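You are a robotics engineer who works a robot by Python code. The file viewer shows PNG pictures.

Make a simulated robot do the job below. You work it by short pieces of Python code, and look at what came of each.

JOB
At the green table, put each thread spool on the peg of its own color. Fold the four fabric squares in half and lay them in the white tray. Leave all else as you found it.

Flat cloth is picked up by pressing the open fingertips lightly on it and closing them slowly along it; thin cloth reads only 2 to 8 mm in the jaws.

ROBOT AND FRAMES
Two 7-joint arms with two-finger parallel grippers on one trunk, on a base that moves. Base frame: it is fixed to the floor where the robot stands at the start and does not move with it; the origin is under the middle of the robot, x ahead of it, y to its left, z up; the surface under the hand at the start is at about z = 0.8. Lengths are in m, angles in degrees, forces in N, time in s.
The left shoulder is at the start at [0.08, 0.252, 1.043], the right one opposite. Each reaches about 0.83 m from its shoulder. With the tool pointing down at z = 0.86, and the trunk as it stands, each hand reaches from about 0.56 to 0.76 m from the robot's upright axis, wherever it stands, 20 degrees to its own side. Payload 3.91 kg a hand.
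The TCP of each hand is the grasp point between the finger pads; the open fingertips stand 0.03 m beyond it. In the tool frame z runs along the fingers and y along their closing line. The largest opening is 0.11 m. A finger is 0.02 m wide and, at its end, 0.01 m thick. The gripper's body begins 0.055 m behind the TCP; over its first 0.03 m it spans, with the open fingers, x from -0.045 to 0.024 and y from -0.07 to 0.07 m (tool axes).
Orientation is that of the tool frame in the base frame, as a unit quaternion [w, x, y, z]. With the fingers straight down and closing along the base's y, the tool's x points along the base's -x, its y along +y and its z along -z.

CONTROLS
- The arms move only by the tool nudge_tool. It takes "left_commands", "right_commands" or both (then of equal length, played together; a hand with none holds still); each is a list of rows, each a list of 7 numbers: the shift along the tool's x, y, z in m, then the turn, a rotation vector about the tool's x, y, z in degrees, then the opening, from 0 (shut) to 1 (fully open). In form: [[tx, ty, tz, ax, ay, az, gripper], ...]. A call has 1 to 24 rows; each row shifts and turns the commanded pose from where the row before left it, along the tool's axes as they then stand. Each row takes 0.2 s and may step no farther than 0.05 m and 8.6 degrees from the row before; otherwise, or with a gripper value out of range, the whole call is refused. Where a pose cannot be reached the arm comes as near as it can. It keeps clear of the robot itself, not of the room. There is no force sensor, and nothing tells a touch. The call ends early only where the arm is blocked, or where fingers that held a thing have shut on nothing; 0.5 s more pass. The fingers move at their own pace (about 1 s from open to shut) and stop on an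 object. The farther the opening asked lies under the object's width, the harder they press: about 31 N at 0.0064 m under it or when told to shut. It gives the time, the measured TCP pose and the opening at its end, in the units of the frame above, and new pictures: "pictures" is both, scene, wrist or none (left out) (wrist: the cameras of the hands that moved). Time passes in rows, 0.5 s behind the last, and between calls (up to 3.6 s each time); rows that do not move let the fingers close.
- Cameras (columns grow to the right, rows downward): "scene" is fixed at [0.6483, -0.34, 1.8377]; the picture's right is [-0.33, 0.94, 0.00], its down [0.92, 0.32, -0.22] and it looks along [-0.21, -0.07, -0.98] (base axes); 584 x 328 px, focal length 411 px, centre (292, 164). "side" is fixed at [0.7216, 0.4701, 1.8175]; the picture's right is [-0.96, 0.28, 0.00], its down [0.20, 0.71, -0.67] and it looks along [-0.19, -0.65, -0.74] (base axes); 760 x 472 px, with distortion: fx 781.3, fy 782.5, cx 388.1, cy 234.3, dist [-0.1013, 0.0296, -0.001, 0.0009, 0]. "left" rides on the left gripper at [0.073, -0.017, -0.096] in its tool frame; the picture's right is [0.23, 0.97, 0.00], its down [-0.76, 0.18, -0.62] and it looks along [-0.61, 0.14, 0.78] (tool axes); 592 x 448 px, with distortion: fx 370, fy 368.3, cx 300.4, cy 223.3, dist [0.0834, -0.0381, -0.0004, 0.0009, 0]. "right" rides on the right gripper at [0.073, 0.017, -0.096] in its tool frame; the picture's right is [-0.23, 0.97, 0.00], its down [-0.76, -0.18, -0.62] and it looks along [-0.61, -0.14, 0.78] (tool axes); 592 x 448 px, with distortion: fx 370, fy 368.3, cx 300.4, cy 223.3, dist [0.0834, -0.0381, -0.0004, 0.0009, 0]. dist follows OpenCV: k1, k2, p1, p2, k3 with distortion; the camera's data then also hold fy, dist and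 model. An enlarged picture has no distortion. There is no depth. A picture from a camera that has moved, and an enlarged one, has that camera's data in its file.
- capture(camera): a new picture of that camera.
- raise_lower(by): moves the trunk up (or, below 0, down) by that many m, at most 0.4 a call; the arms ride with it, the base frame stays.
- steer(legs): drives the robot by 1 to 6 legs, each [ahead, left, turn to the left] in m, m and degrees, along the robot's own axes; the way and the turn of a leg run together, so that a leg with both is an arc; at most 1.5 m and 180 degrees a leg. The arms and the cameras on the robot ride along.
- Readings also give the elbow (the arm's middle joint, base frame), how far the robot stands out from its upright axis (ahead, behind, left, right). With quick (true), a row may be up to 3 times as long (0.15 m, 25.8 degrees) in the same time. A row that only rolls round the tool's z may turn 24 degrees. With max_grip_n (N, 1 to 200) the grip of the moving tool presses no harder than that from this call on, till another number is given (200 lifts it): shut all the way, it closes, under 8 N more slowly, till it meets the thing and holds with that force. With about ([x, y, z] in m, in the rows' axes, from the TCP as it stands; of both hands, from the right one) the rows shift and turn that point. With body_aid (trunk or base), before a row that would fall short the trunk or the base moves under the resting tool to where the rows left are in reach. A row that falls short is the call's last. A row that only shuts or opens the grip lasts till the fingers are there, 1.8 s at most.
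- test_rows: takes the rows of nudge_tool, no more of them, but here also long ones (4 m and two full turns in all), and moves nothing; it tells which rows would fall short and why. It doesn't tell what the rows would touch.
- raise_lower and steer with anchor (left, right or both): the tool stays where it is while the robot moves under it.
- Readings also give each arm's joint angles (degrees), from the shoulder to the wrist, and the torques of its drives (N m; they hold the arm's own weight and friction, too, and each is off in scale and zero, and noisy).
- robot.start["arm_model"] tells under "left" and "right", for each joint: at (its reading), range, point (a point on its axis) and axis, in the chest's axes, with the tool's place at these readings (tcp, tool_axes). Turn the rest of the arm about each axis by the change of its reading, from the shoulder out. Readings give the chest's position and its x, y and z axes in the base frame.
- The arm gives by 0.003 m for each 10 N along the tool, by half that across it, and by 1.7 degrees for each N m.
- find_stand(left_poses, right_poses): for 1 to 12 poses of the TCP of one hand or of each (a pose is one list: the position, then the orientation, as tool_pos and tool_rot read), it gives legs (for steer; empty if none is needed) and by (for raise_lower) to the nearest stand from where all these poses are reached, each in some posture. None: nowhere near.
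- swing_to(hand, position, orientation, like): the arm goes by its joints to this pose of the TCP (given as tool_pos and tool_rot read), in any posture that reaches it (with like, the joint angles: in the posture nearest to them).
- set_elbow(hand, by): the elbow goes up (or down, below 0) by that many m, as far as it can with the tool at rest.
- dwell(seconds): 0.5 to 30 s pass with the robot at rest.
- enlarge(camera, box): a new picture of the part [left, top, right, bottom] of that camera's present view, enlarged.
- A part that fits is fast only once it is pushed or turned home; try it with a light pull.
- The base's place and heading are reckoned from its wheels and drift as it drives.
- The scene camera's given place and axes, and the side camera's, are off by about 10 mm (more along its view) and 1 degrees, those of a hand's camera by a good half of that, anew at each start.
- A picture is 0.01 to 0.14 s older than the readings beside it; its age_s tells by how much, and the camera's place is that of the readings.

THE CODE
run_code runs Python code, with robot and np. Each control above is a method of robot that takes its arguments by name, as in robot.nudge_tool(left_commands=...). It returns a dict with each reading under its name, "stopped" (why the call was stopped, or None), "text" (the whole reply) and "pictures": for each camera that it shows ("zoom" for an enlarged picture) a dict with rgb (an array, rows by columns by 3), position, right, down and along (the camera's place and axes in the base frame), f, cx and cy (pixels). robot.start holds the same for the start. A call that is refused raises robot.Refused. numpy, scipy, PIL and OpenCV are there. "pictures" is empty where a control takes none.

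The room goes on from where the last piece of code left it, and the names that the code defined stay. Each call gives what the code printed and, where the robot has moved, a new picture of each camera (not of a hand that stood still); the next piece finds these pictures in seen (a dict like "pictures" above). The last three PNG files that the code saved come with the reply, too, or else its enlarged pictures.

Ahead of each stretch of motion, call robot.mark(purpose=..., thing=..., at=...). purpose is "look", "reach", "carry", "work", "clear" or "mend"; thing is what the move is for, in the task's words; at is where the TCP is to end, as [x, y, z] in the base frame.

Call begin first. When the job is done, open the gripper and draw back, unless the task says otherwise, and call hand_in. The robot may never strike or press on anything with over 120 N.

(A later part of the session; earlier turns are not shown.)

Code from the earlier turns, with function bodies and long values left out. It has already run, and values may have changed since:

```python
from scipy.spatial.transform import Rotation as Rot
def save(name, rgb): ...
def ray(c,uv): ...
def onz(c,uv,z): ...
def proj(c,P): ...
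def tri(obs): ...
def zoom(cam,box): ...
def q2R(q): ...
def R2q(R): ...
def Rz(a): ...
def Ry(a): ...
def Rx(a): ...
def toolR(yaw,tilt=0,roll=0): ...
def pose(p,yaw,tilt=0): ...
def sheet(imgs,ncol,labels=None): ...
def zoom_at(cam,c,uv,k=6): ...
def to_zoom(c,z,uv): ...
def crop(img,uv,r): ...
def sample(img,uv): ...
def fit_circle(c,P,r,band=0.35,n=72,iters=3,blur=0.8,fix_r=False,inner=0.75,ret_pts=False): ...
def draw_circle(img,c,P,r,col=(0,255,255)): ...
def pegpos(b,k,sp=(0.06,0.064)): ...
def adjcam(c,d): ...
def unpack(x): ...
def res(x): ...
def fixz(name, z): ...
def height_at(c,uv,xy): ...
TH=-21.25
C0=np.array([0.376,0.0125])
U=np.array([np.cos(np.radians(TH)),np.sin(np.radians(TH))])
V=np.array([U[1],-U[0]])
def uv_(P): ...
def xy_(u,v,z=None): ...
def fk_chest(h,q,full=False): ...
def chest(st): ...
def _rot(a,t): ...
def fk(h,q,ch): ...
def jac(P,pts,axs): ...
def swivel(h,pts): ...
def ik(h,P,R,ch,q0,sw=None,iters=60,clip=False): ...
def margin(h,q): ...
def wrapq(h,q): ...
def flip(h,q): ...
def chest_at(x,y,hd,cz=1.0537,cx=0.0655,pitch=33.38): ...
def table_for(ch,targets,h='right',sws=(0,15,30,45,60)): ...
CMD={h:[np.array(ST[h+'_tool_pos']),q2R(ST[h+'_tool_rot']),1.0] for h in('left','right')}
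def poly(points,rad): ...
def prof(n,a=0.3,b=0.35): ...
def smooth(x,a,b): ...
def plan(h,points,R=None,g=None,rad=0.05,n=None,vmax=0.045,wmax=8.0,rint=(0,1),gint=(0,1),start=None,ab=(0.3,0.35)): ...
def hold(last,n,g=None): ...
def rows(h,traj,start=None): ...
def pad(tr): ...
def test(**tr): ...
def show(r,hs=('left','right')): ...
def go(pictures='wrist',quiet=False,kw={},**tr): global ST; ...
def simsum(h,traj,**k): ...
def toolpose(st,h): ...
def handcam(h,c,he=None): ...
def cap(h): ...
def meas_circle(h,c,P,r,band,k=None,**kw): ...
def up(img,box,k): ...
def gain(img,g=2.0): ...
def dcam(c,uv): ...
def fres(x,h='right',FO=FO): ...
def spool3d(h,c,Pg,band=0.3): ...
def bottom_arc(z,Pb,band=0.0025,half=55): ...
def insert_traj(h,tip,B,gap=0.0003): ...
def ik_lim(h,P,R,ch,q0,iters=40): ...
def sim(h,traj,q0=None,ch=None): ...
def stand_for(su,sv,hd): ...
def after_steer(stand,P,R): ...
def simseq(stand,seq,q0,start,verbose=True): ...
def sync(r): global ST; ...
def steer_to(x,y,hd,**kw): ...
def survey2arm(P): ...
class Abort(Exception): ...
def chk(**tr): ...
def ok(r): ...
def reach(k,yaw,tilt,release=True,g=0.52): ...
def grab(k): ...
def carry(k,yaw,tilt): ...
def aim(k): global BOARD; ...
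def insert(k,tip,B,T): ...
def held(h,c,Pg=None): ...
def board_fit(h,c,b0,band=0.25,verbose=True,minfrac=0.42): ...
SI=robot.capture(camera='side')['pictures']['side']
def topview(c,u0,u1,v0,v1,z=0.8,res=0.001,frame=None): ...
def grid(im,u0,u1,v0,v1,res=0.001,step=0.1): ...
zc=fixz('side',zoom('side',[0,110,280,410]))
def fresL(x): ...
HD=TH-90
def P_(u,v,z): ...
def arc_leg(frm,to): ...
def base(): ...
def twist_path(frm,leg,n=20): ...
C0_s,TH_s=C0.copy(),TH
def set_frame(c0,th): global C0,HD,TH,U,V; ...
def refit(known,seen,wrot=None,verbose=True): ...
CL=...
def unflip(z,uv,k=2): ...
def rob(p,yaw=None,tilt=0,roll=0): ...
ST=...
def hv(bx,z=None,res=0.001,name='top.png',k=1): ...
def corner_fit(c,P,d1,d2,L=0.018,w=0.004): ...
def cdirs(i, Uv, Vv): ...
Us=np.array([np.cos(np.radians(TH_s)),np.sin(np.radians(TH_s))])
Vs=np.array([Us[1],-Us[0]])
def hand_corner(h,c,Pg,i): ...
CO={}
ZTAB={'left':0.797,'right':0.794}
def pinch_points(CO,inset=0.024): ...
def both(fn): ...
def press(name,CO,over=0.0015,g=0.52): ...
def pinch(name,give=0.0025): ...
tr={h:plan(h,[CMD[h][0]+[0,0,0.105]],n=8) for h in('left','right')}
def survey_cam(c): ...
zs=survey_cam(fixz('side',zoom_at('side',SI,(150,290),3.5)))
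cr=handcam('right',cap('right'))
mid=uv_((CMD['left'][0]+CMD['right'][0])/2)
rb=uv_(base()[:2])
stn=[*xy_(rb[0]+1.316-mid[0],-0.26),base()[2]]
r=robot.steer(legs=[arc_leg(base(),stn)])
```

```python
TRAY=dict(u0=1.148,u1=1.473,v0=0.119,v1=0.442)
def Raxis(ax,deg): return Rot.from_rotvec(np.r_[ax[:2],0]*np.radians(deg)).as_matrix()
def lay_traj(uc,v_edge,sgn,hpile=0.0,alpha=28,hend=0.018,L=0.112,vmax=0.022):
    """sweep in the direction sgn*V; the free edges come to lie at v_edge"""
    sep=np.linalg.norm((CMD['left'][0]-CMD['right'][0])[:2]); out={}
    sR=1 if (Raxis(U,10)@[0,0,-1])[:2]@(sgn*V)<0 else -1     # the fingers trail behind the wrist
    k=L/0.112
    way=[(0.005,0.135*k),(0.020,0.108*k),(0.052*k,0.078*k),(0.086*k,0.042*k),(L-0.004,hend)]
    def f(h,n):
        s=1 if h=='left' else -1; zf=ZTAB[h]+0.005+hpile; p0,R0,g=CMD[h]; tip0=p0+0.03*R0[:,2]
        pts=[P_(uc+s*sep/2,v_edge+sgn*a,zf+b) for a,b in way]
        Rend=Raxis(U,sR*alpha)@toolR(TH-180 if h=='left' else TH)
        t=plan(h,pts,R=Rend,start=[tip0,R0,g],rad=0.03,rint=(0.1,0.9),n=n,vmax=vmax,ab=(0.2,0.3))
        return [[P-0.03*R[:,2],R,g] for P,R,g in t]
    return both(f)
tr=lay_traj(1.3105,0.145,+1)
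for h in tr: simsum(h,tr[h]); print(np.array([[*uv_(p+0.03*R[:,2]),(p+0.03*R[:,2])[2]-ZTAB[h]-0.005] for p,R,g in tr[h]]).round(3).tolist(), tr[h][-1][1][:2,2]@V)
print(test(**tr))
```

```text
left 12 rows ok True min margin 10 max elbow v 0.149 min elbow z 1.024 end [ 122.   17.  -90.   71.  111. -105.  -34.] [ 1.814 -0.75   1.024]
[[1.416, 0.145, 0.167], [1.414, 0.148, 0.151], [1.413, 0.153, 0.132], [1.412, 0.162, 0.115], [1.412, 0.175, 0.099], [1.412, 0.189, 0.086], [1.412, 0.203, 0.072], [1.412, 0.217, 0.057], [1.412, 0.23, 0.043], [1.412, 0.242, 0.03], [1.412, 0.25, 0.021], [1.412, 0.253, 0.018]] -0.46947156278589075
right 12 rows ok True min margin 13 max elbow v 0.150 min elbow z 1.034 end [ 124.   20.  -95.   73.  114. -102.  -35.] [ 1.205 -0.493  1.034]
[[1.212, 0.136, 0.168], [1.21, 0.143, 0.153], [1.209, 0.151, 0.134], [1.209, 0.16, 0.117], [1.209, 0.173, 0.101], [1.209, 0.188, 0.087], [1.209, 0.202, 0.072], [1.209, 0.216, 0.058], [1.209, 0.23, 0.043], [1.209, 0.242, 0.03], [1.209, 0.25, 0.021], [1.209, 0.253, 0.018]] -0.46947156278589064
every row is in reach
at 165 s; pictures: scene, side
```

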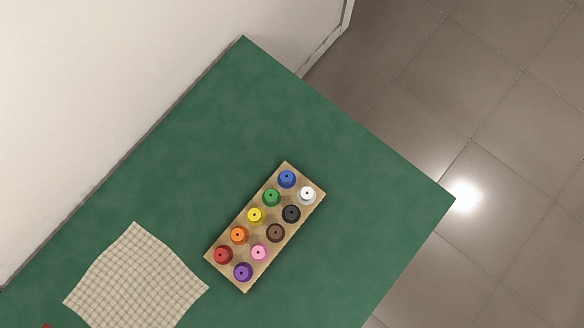

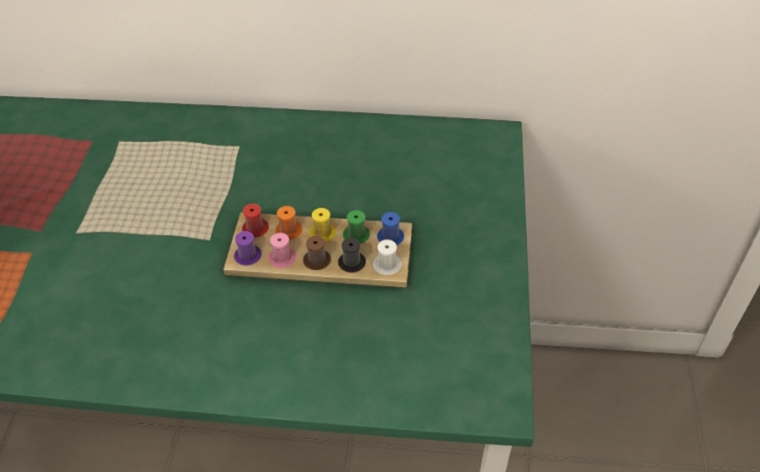

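```python
r=go(**tr); print(r['left_joint torques'],r['right_joint torques'])
cams=hv((1.1,1.53,0.05,0.45),z=0.803,res=0.0007)
```

```text
left [ 1.5582 -0.7697  0.8463] err mm [ 0.4 -0.4 -0.2] deg [-0.11  0.09 -0.19] w 0.0019 q [120.6, 17.2, -90.5, 70.8, 110.7, -104.3, -34.6] elbow [1.8149, -0.749, 1.026] [1.641 0.148]
right [ 1.3708 -0.6898  0.8439] err mm [ 0.8 -0.1  0.4] deg [ 0.04  0.26 -0.02] w 0.0019 q [122.6, 20.0, -94.3, 73.0, 113.1, -102.1, -35.0] elbow [1.2071, -0.4929, 1.0359] [0.982 0.15 ]
t 168.2 stopped None chest [1.6495, -0.3088, 1.0537] base [1.6774, -0.2484, -112.5] out [0.68, 0.32, 0.39, 0.41]
[20.88, -0.14, 7.57, 0.62, 0.34, -0.03, 0.18] [21.95, 0.08, 6.05, -0.89, 0.52, -0.19, 0.13]
at 168 s; pictures: scene, right, left, side, top.png
```

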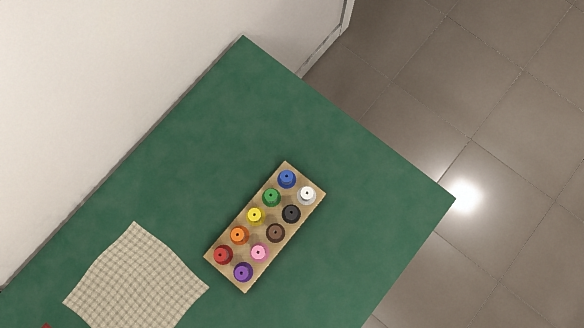

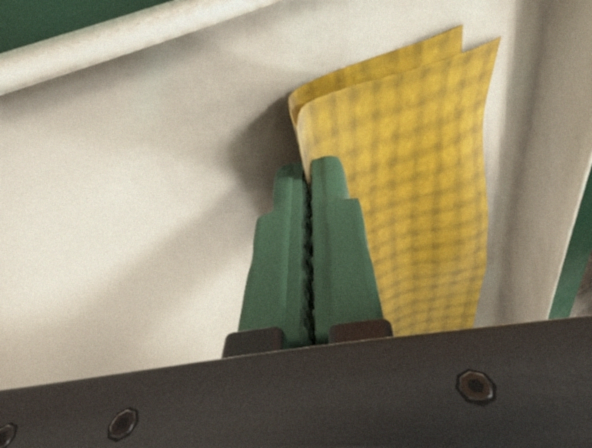

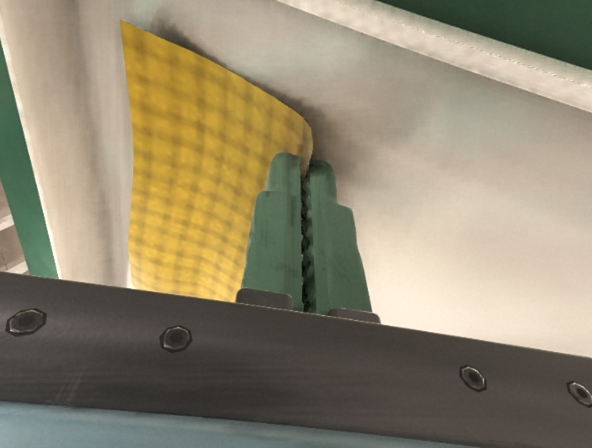

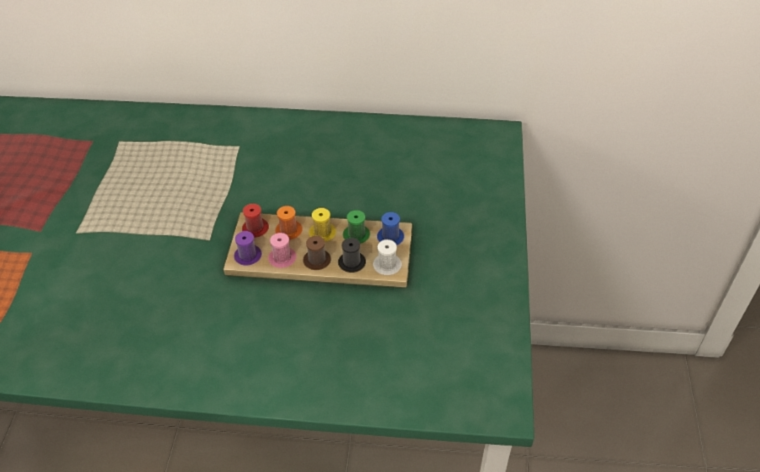

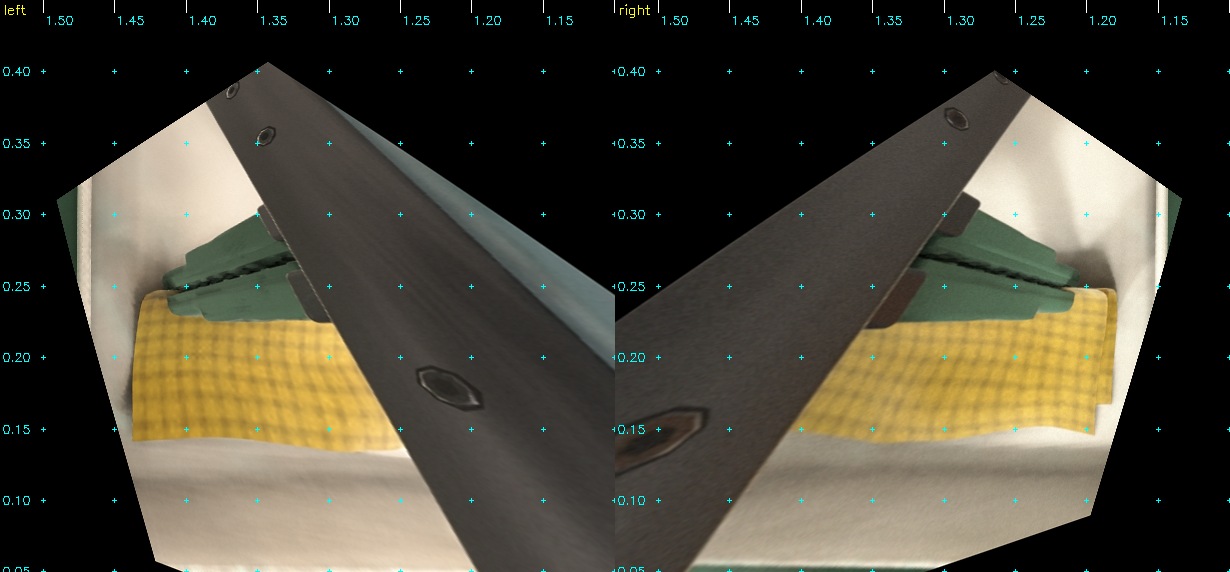

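```python
def tip_move(h,dv,dz,dalpha,sgn,n,g=None,start=None):
    p0,R0,g0=start or CMD[h]; sR=1 if (Raxis(U,10)@[0,0,-1])[:2]@(sgn*V)<0 else -1
    tip0=p0+0.03*R0[:,2]; t=plan(h,[tip0+np.r_[sgn*dv*V,dz]],R=Raxis(U,sR*dalpha)@R0,g=g,start=[tip0,R0,g0],n=n)
    return [[P-0.03*R[:,2],R,g] for P,R,g in t]
tr={h:tip_move(h,0.012,-0.004,14,+1,4) for h in('left','right')}
for h in tr: simsum(h,tr[h])
print(test(**tr))
r=go(**tr); print(r['left_joint torques'],r['right_joint torques'])
cams=hv((1.1,1.53,0.05,0.45),z=0.805,res=0.0007)
```

```text
left 4 rows ok True min margin 2 max elbow v 0.156 min elbow z 1.018 end [ 121.    6. -101.   45.  123. -114.  -48.] [ 1.754 -0.732  1.025]
right 4 rows ok True min margin 2 max elbow v 0.158 min elbow z 1.018 end [ 120.   10.  -99.   49.  121. -114.  -47.] [ 1.257 -0.523  1.021]
every row is in reach
left [ 1.5522 -0.7861  0.8392] err mm [ 1.4 -0.3  0.9] deg [-0.18 -0.    0.23] w 0.0019 q [120.6, 6.7, -98.5, 45.8, 121.5, -114.1, -47.2] elbow [1.756, -0.7319, 1.022] [1.58  0.155]
right [ 1.3647 -0.7065  0.8357] err mm [ 1.7 -0.3  0.4] deg [-0.21 -0.15  0.29] w 0.0019 q [120.9, 9.8, -99.6, 49.0, 122.1, -113.0, -47.4] elbow [1.2578, -0.5239, 1.0231] [1.04  0.158]
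t 169.5 stopped None chest [1.6495, -0.3087, 1.0543] base [1.6775, -0.2483, -112.5] out [0.73, 0.32, 0.33, 0.35]
[21.39, -0.72, 5.34, -0.9, 0.33, -0.47, 0.14] [22.65, -0.23, 4.16, -1.43, 0.52, -0.37, 0.15]
at 169 s; pictures: scene, right, left, side, top.png
```

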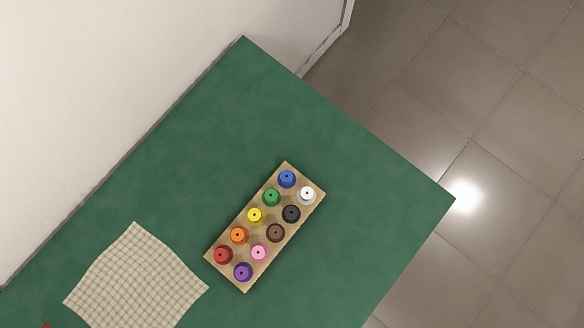

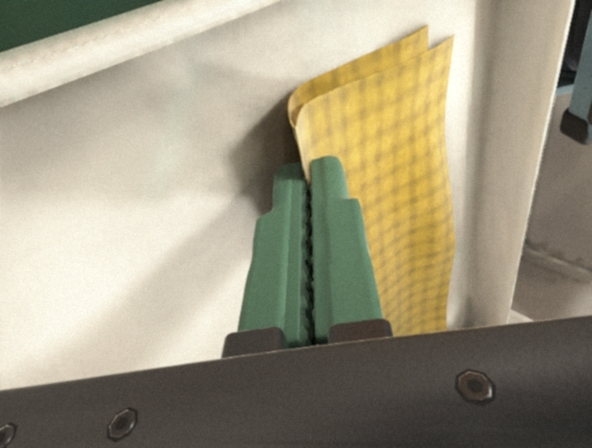

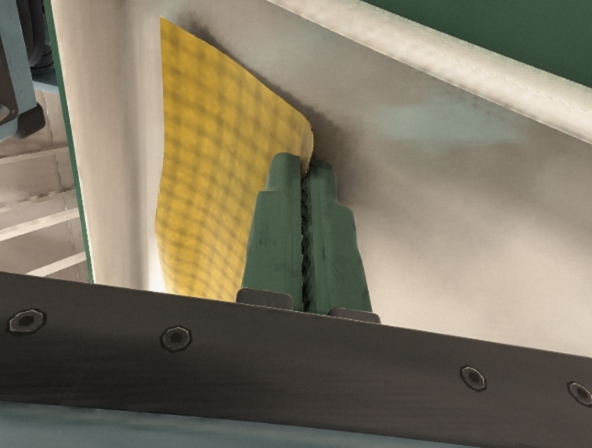

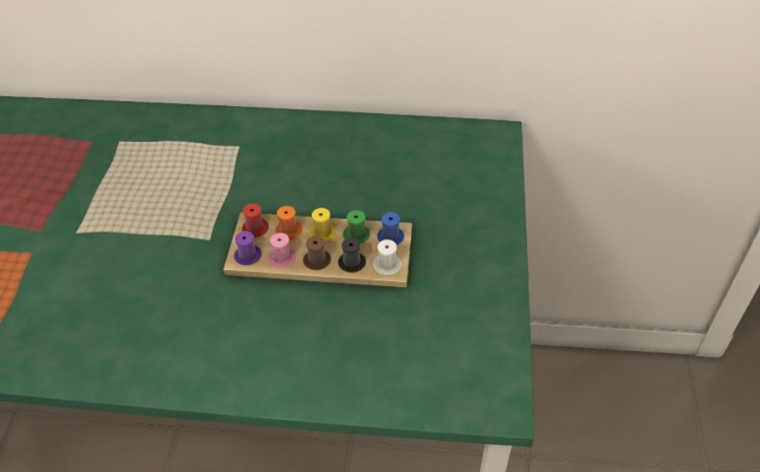

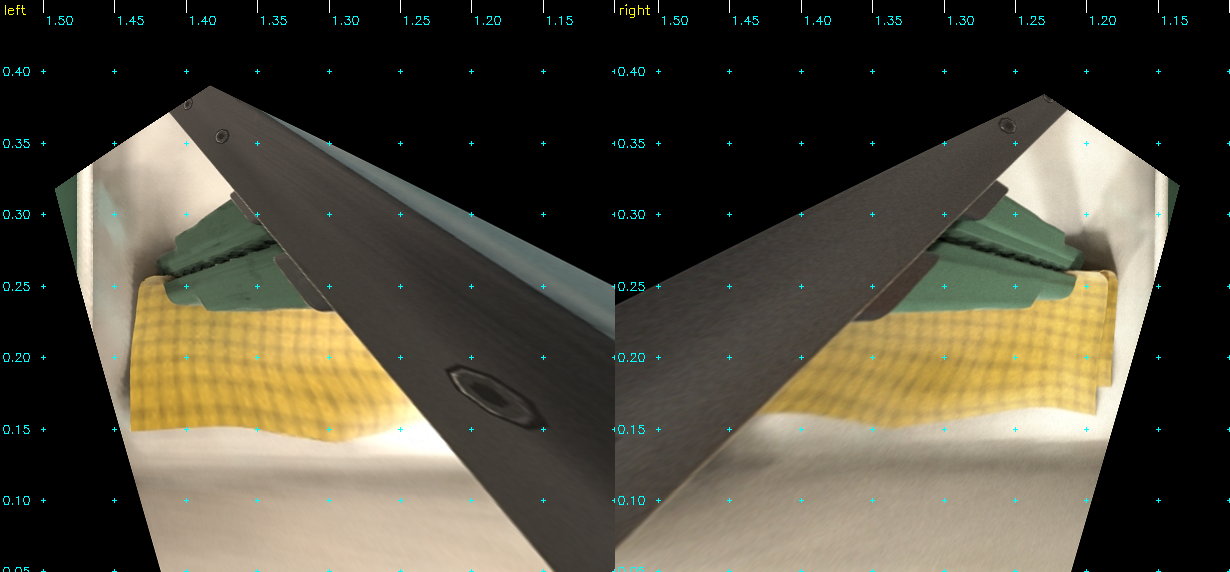

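```python
def release(name,sgn,v_next,z_next=0.965,half=0.125,g_open=0.15):
    uc=uv_((CMD['left'][0]+CMD['right'][0])/2)[0]; tr={}
    def f(h,n):
        s=1 if h=='left' else -1; p0,R0,g=CMD[h]; st=[p0,R0,g_open]
        p1=p0-0.03*R0[:,2]+np.r_[sgn*0.004*V,0]; pe=P_(uc+s*half,v_next,z_next)
        return plan(h,[p1,[p1[0],p1[1],p1[2]+0.06],pe],R=toolR(TH-180 if h=='left' else TH),g=0.52,start=st,rad=[0.015,0.04],rint=(0.12,0.8),gint=(0.35,0.9),n=n,vmax=0.04,ab=(0.45,0.3))
    t=both(f); tr={h:hold(CMD[h],1,g=g_open)+t[h] for h in t}
    for h in tr: simsum(h,tr[h])
    chk(**tr); robot.mark(purpose='clear',thing='folded %s fabric square'%name,at=list(map(float,tr['right'][-1][0])))
    r=go(**tr); return r
r=release('yellow',+1,0.16)
cams=hv((1.1,1.53,0.05,0.45),z=0.805,res=0.0007)
```

```text
left 15 rows ok True min margin 2 max elbow v 0.156 min elbow z 1.025 end [ 167.   29. -119.  118.  123.  -70.  -17.] [ 1.916 -0.685  1.244]
right 15 rows ok True min margin 2 max elbow v 0.160 min elbow z 1.023 end [ 160.   35. -111.  120.  117.  -78.  -13.] [ 1.162 -0.381  1.206]
left [ 1.6213 -0.6804  0.9651] err mm [ 0.5 -0.7  0.1] deg [-0.25 -0.07  0.02] w 0.0579 q [151.2, 34.2, -100.6, 118.4, 112.5, -84.4, -9.5] elbow [1.9262, -0.724, 1.174] [1.734 0.082]
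right [ 1.3917 -0.5826  0.9649] err mm [ 1.1 -0.5 -0.1] deg [-0.09  0.14  0.02] w 0.0578 q [150.9, 37.2, -100.3, 119.9, 112.1, -85.4, -9.7] elbow [1.149, -0.3929, 1.169] [0.889 0.08 ]
t 173.5 stopped None chest [1.6493, -0.3087, 1.0543] base [1.6774, -0.2484, -112.5] out [0.47, 0.32, 0.48, 0.5]
at 174 s; pictures: scene, right, left, side, top.png
```

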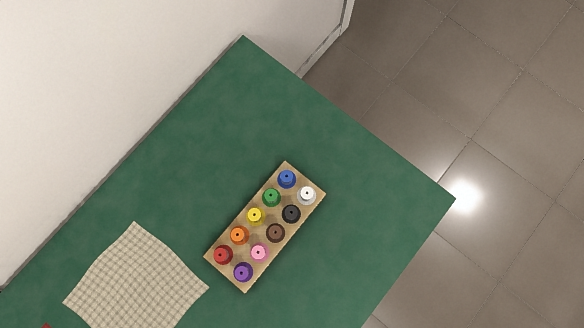

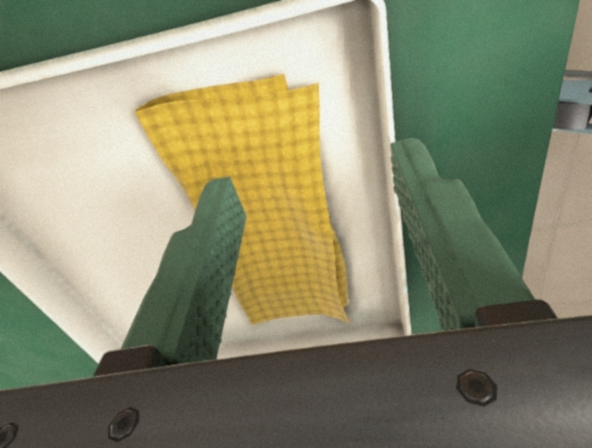

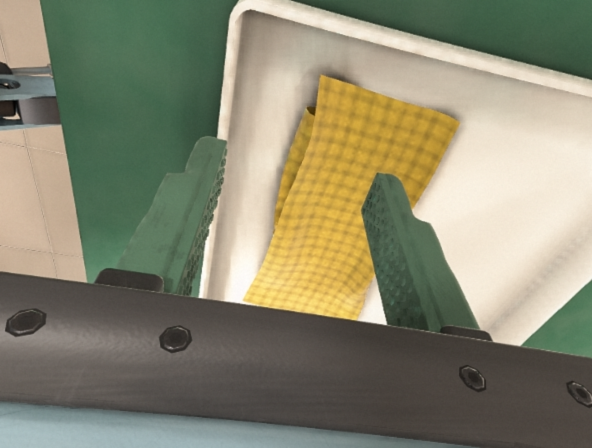

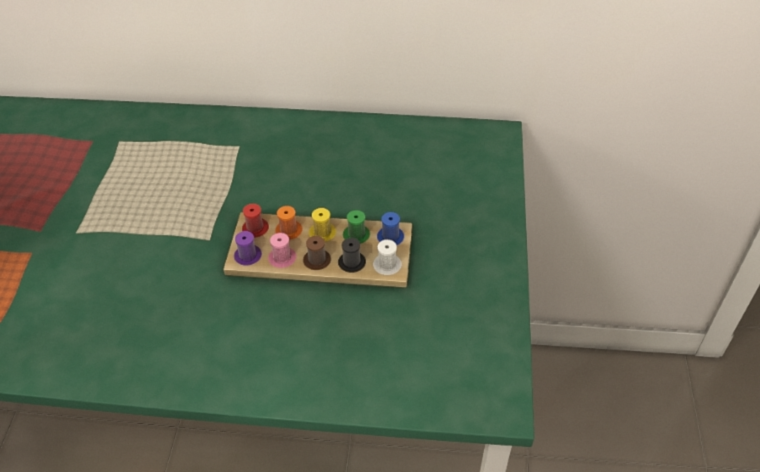

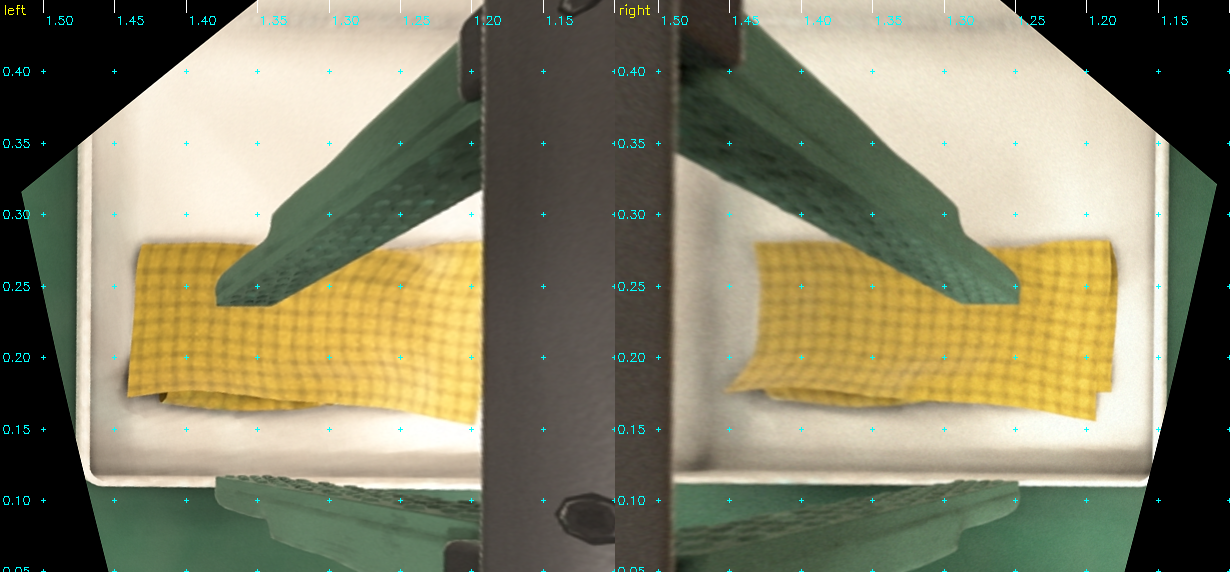

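```python
zl=zoom('left',[240,55,480,237]); zr=zoom('right',[220,200,380,335]); zr2=zoom('right',[120,55,360,237]); zl2=zoom('left',[230,190,400,320])
save('a.png',sheet([zl['rgb'],zr['rgb'],zl2['rgb'],zr2['rgb']],2))
cl=handcam('left',cap('left')); cr=handcam('right',cap('right'))
for n,a,b in (('top near-left corner',(321,74),(349,323)),('fold left',(459,121),(252,324)),('top near-right',(243,298),(319,83))):
    X,e=tri([(cl,a),(cr,b)]); print(n,uv_(X).round(3),X[2].round(4),np.round(e,4))
```

```text
top near-left corner [1.444 0.173] 0.8128 [0.0016 0.0016]
fold left [1.432 0.279] 0.8054 [0.0006 0.0006]
top near-right [1.196 0.154] 0.7999 [0.0009 0.0009]
at 174 s; pictures: a.png
```

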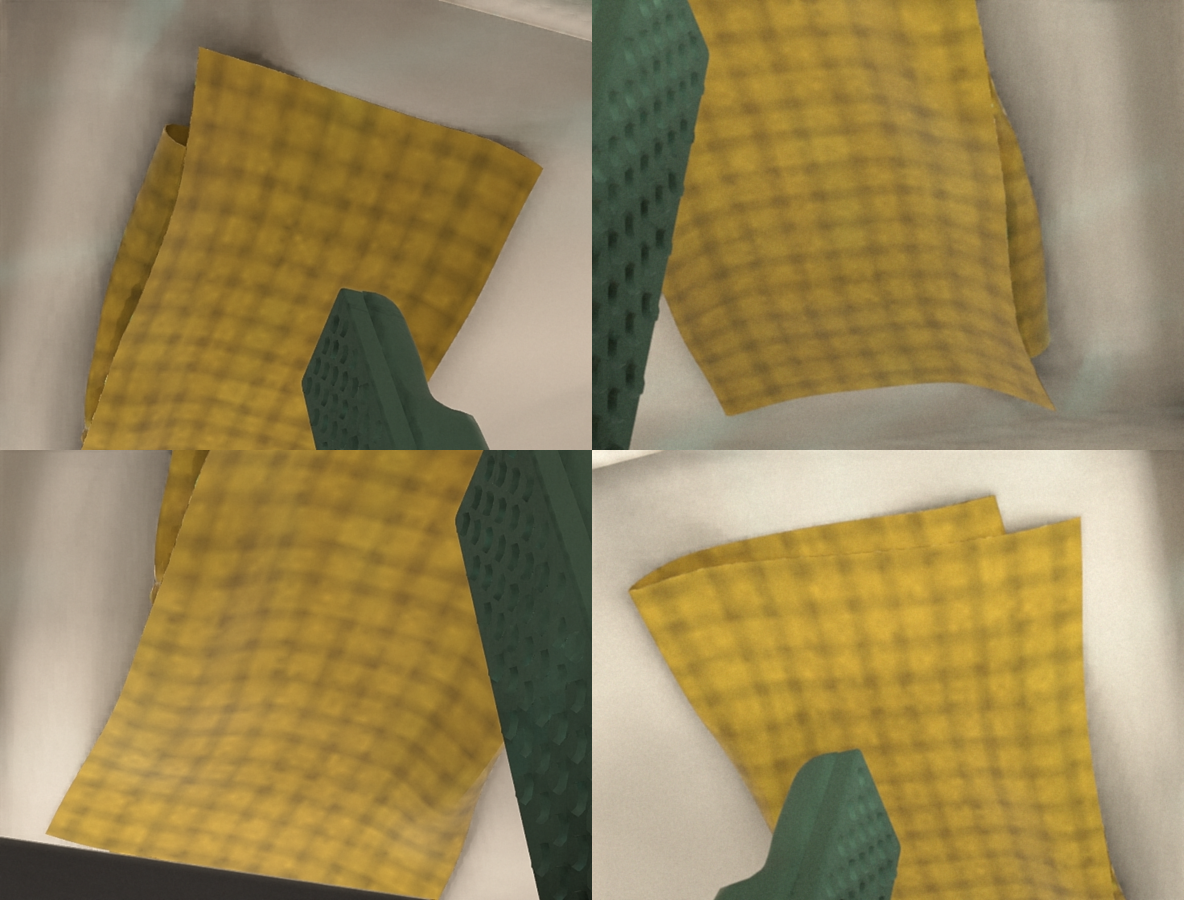

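```python
set_frame(C0+(1.3105-1.316)*U+0.016*V,TH)
TRAY=dict(u0=1.1535,u1=1.4785,v0=0.103,v1=0.426,uc=1.316)
TRAY_STAND=uv_(base()[:2]).copy(); print(TRAY_STAND)
def to_cloth(name,uc,vc,vstand):
    robot.mark(purpose='reach',thing=name+' fabric square',at=list(map(float,P_(uc-0.1,vc,0.828))))
    r=robot.steer(legs=[arc_leg(base(),[*xy_(uc,vstand),HD])]); sync(r); ok(r); print('stand',uv_(base()[:2]),base()[2]-HD)
def hover(uc,vc,z=0.965):
    tr=both(lambda h,n:plan(h,[P_(uc+(0.125 if h=='left' else -0.125),vc,z)],R=toolR(TH-180 if h=='left' else TH),g=0.52,n=n))
    for h in tr: simsum(h,tr[h])
    chk(**tr); ok(go(**tr))
to_cloth('red',0.995,0.46,-0.195); hover(0.995,0.455)
cams=hv((0.8,1.19,0.28,0.66),res=0.0006)
```

```text
[ 1.3248 -0.2751]
stand [ 0.9853 -0.1949] 0.5726873868314044
left 7 rows ok True min margin 20 max elbow v 0.200 min elbow z 1.133 end [ 140.   14. -103.   56.  109.  -92.  -51.] [ 1.462 -0.673  1.133]
right 7 rows ok True min margin 20 max elbow v 0.206 min elbow z 1.132 end [ 140.   13. -102.   55.  108.  -92.  -49.] [ 0.904 -0.443  1.132]
left [ 1.2048 -0.841   0.9645] err mm [ 0.9 -0.3 -0.5] deg [-0.   -0.    0.13] w 0.0579 q [140.6, 14.2, -103.5, 55.8, 108.8, -92.0, -50.5] elbow [1.4639, -0.6739, 1.1341] [1.294 0.2  ]
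right [ 0.9746 -0.7428  0.9642] err mm [ 0.9  0.3 -0.8] deg [ 0.   -0.    0.02] w 0.0578 q [139.8, 13.3, -101.6, 55.8, 107.4, -92.7, -48.3] elbow [0.904, -0.4432, 1.1311] [0.689 0.206]
t 178.9 stopped None chest [1.3092, -0.2485, 1.0541] base [1.3336, -0.1898, -112.4] out [0.71, 0.32, 0.38, 0.38]
at 179 s; pictures: scene, right, left, side, top.png
```

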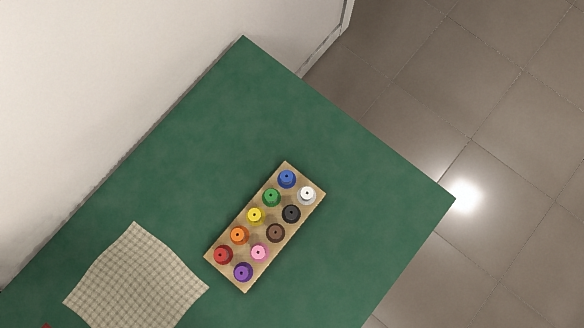

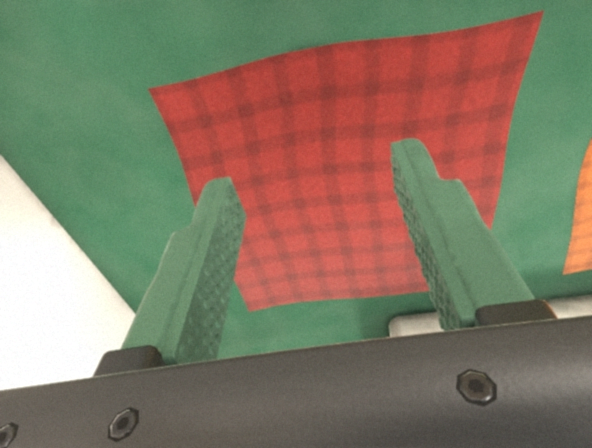

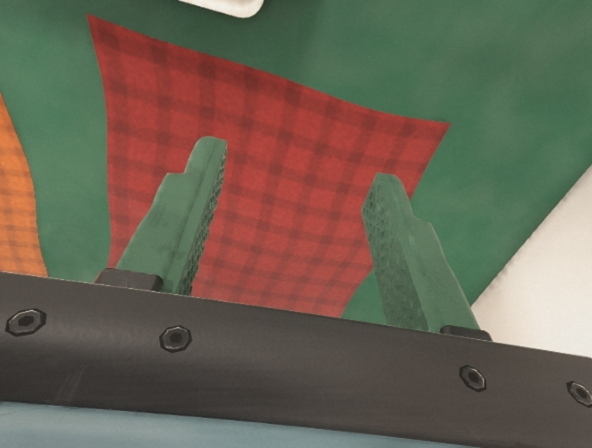

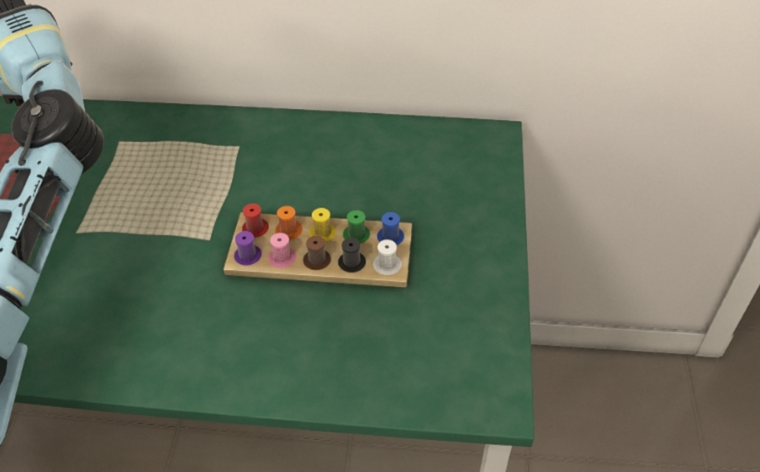

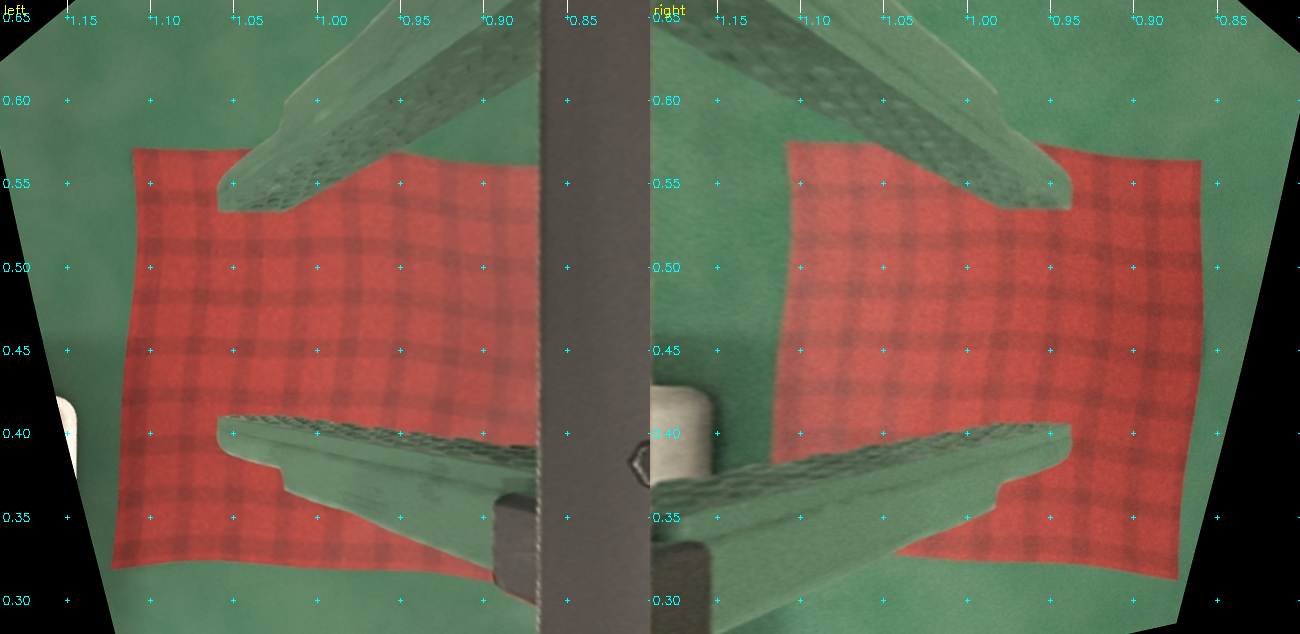

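```python
def corners(px):
    cl,cr=cap('left'),cap('right'); CO={}
    for h,c,i in (('left',cl,1),('left',cl,2),('right',cr,3),('right',cr,0)):
        P,z=hand_corner(h,c,onz(handcam(h,c),px[i],ZTAB[h]+0.001),i); CO[i]=P
    print({i:uv_(CO[i]).round(4).tolist() for i in range(4)},'edges',np.linalg.norm(CO[1]-CO[2]).round(4),np.linalg.norm(CO[0]-CO[3]).round(4))
    return CO
CO=corners({1:(87,14),2:(449,123),3:(149,89),0:(543,11)})
RC=[corner_fit(zc,np.r_[C0_s+u*Us+v*Vs,0.801],*cdirs(i,Us,Vs),L=0.025,w=0.006) for i,(u,v) in ((0,(0.877,0.330)),(3,(0.866,0.582)))]
RCuv=np.array([[(P[:2]-C0_s)@Us,(P[:2]-C0_s)@Vs] for P in RC]); print(RCuv,np.linalg.norm(RC[0]-RC[1]))
ZC={'left':0.8305,'right':0.8282}   # TCP heights at which the fingertips touch a cloth
def press(name,CO,give=0.0028,g=0.52,inset=0.024):
    PP,RP,e=pinch_points(CO,inset)
    tr=both(lambda h,n:plan(h,[[*PP[h],ZC[h]+0.06],[*PP[h],ZC[h]+0.004]],R=RP[h],g=g,rad=0.04,rint=(0,0.7),gint=(0,0.6),n=n,vmax=0.035,ab=(0.3,0.4)))
    for h in tr:
        tr[h]+=[[np.r_[PP[h],ZC[h]+d],RP[h],g] for d in (0.0,-give)]; simsum(h,tr[h])
    chk(**tr); robot.mark(purpose='reach',thing=name+' fabric square',at=list(map(float,tr['right'][-1][0])))
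    r=go(**tr); ok(r); print(r['left_joint torques'],r['right_joint torques'])
print(ST['left_joint torques'],ST['right_joint torques'])
press('red',CO)
```

```text
{0: [0.8732, 0.3122], 1: [1.124, 0.319], 2: [1.1109, 0.5713], 3: [0.859, 0.5637]} edges 0.2527 0.2519
[[0.8755 0.3274]
 [0.8646 0.5802]] 0.2530246377119668
[22.29, -0.2, 6.12, -1.73, -0.04, 0.16, 0.08] [23.72, 0.4, 4.88, -2.99, 0.13, 0.09, 0.13]
left 8 rows ok True min margin 24 max elbow v 0.212 min elbow z 1.070 end [ 130.   13. -108.   62.  103.  -79.  -46.] [ 1.455 -0.684  1.07 ]
right 8 rows ok True min margin 23 max elbow v 0.216 min elbow z 1.068 end [ 129.   14. -106.   64.  102.  -79.  -40.] [ 0.894 -0.45   1.068]
left [ 1.1845 -0.8209  0.8302] err mm [ 0.9 -0.2  2.5] deg [0.   0.   0.38] w 0.0578 q [129.5, 13.7, -106.9, 61.9, 102.7, -79.4, -45.6] elbow [1.456, -0.684, 1.0699] [1.291 0.212]
right [ 0.9998 -0.735   0.8266] err mm [1.2 0.9 1.2] deg [0.   0.   0.25] w 0.055 q [129.1, 14.3, -106.2, 64.6, 101.6, -79.3, -39.8] elbow [0.894, -0.45, 1.0678] [0.682 0.216]
t 181.1 stopped None chest [1.3095, -0.248, 1.054] base [1.3336, -0.1898, -112.4] out [0.7, 0.32, 0.38, 0.38]
[19.11, -0.97, 6.14, -1.44, 0.05, 0.07, 0.05] [21.92, 0.23, 4.57, -2.67, 0.1, 0.14, 0.07]
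at 181 s; pictures: scene, right, left, side, 464_zoom.png, 465_zoom.png, 466_zoom.png
```

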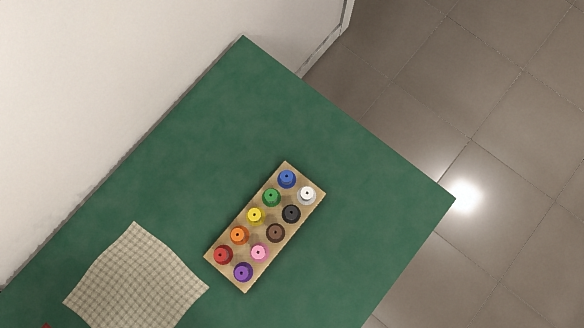

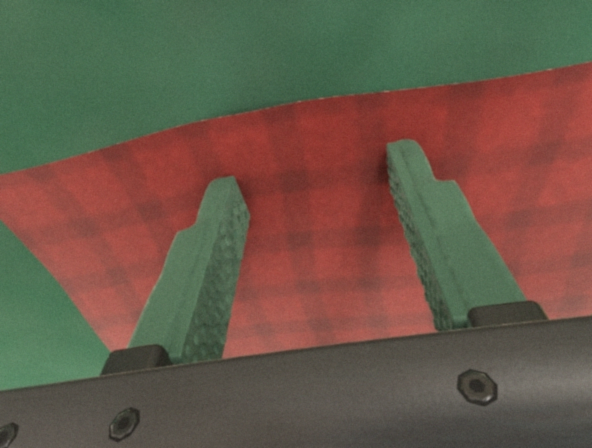

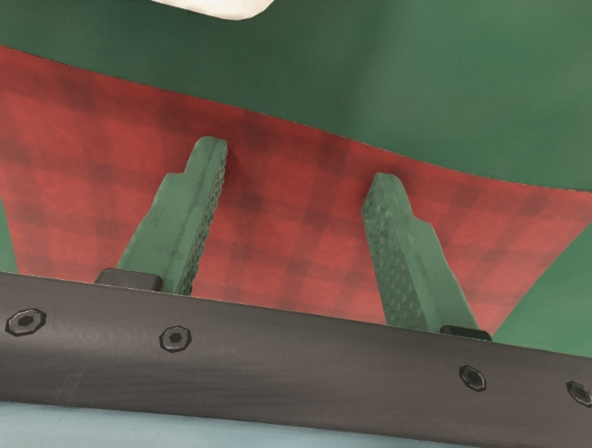

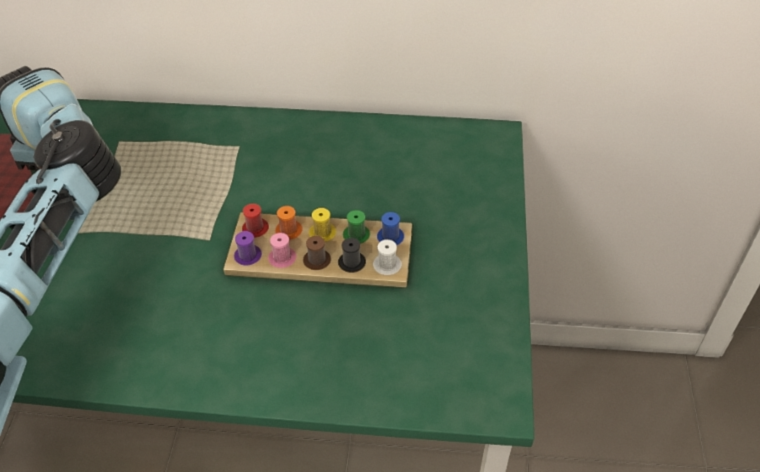

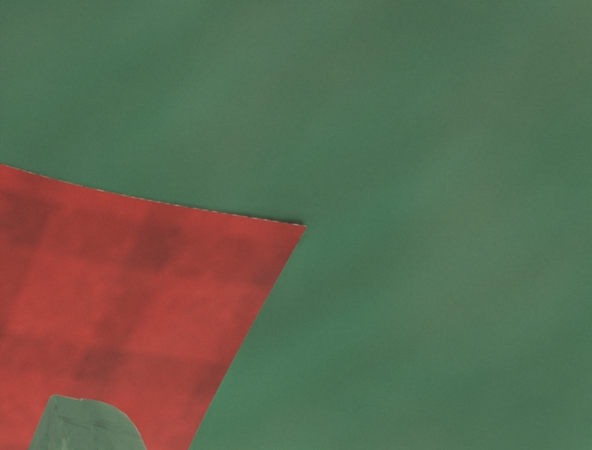

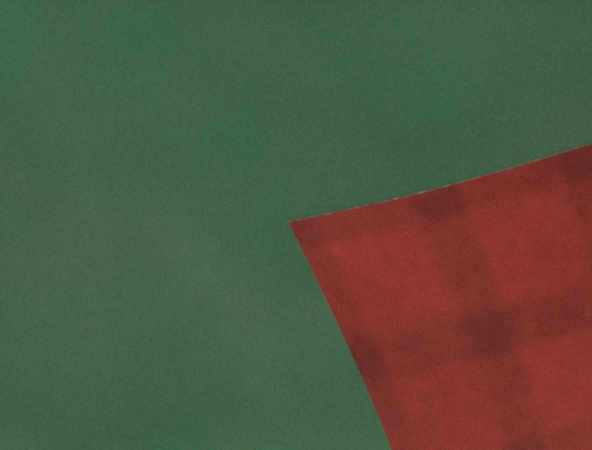

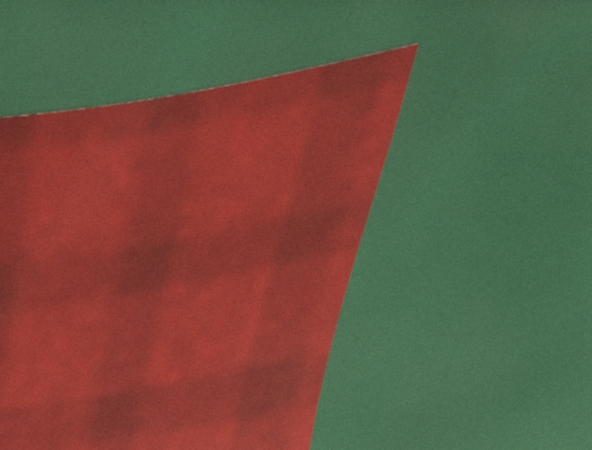

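```python
def pinch(name,give=0.003):
    tr={}
    for h in('left','right'):
        p,R,g=CMD[h]; p=p.copy(); p[2]=ST[h+'_tool_pos'][2]-give
        ws=list(np.linspace(0.051,0.013,9))+[0,0]
        tr[h]=[[p,R,w/0.11] for w in ws]
    robot.mark(purpose='work',thing='pinch the midline of the %s fabric square to fold it'%name,at=list(map(float,tr['right'][-1][0])))
    r=go(**tr); print(r['left_joint torques'],r['right_joint torques'])
    for h in tr: CMD[h][2]=0.0
pinch('red')
zl=zoom('left',[220,90,400,226]); zr=zoom('right',[220,80,400,216]); save('a.png',sheet([gain(z['rgb'],1.3) for z in (zl,zr)],2))
cams=hv((0.8,1.19,0.28,0.66),res=0.0006)
```

```text
left [ 1.1844 -0.82    0.8298] err mm [0.8 0.7 2.6] deg [ 0.22 -0.05 -0.09] w 0.0021 q [129.3, 13.6, -106.6, 61.7, 102.7, -79.7, -46.0] elbow [1.4562, -0.684, 1.069] [1.291 0.212]
right [ 0.9996 -0.7359  0.8267] err mm [1.  0.  3.1] deg [-0.09  0.14  0.02] w 0.0021 q [129.0, 14.2, -105.9, 64.3, 101.2, -79.3, -39.6] elbow [0.8949, -0.4509, 1.0672] [0.683 0.217]
t 189.5 stopped None chest [1.3099, -0.2477, 1.0542] base [1.3336, -0.1898, -112.4] out [0.7, 0.32, 0.38, 0.38]
[19.49, 0.24, 5.14, -1.35, -0.24, 0.27, 0.08] [19.7, -0.5, 3.91, -2.31, 0.25, -0.07, 0.09]
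at 190 s; pictures: scene, right, left, side, a.png, top.png
```

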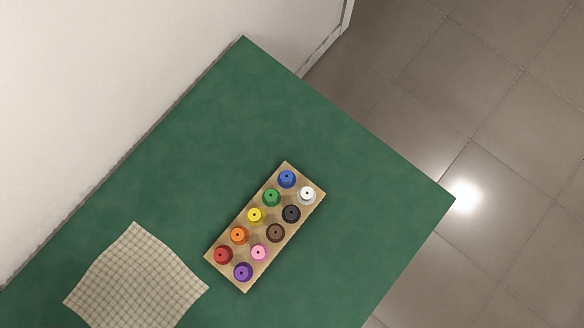

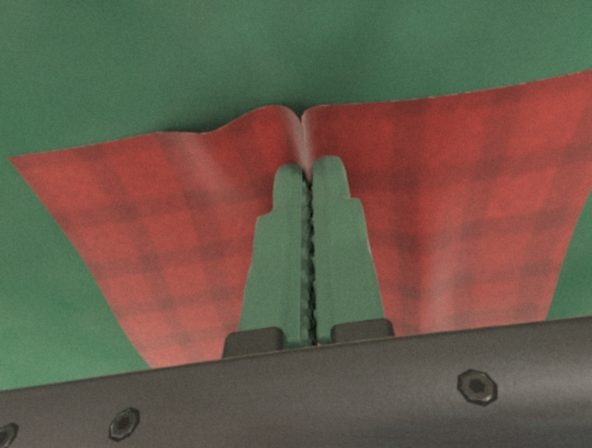

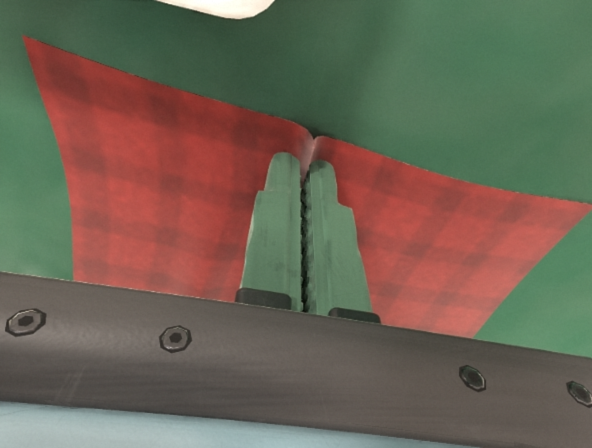

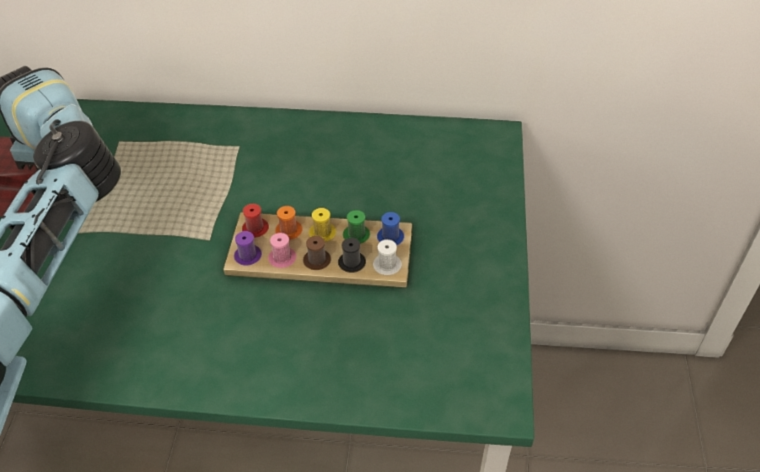

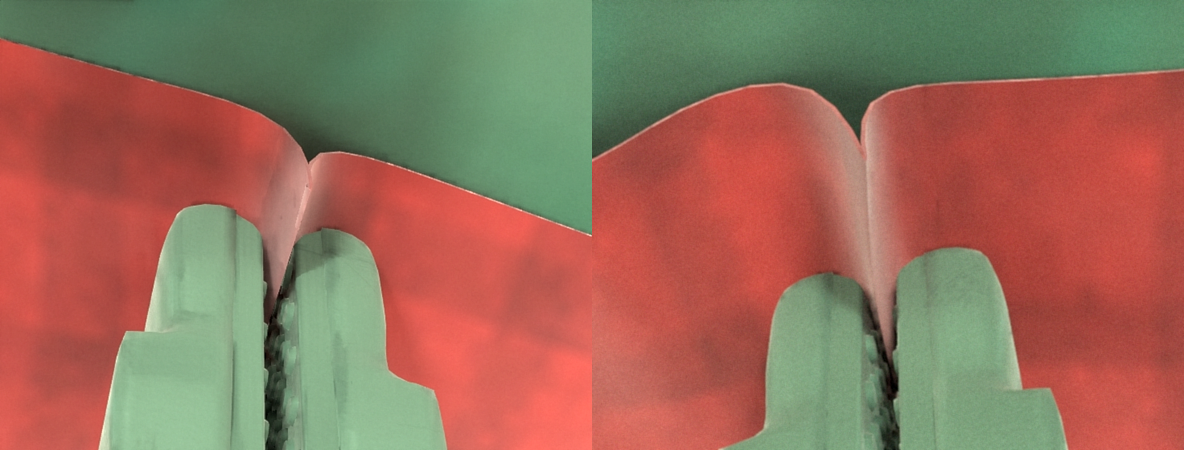

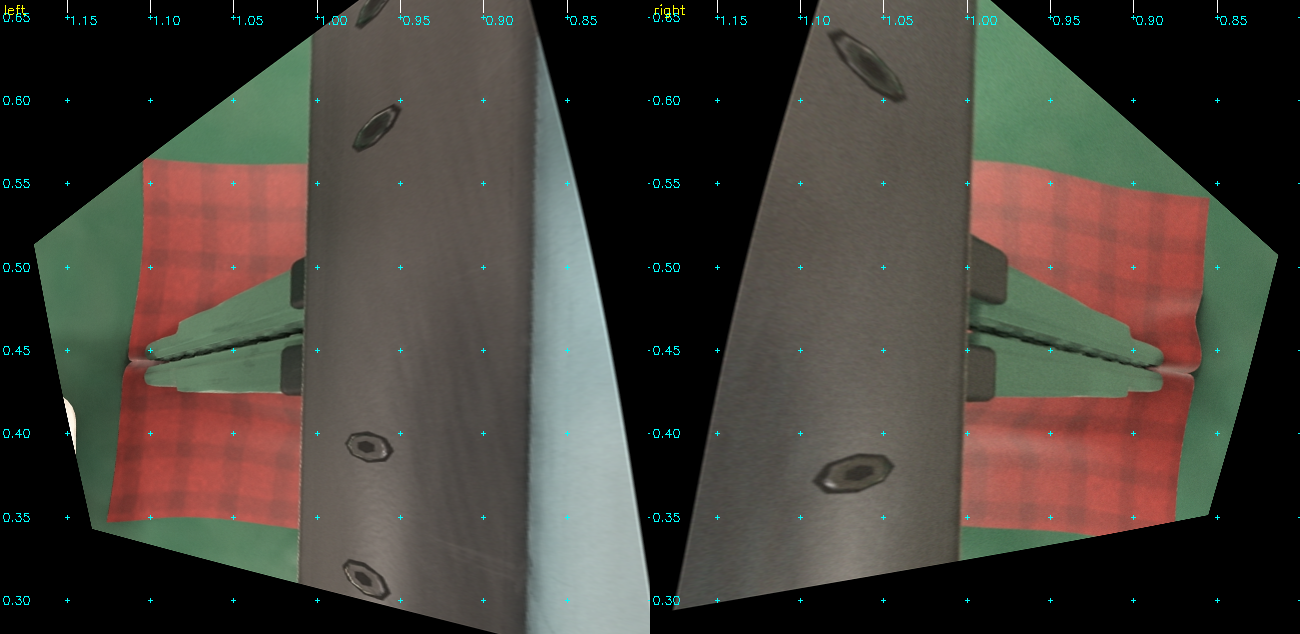

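```python
p,R,g=CMD['left']; pc=p.copy(); pc[2]=ST['left_tool_pos'][2]-0.0015
t=[[pc,R,w/0.11] for w in np.linspace(0.012,0.057,6)]+[[pc+[0,0,0.006],R,0.52],[pc+[0,0,0.014],R,0.52]]
robot.mark(purpose='mend',thing='uneven pinch on the red fabric square',at=list(map(float,pc)))
r=go(left=t)
cams=hv((0.8,1.19,0.28,0.66),res=0.0006)
```

```text
left [ 1.1847 -0.8208  0.843 ] err mm [ 1.1 -0.1  0.7] deg [ 0.06 -0.25  0.13] w 0.0575 q [130.3, 13.7, -105.8, 61.8, 102.8, -81.1, -45.8] elbow [1.4569, -0.6841, 1.075] [1.292 0.212]
t 191.5 stopped None chest [1.3098, -0.248, 1.0542] base [1.3336, -0.1898, -112.4] out [0.7, 0.32, 0.38, 0.38]
at 192 s; pictures: scene, left, side, top.png
```

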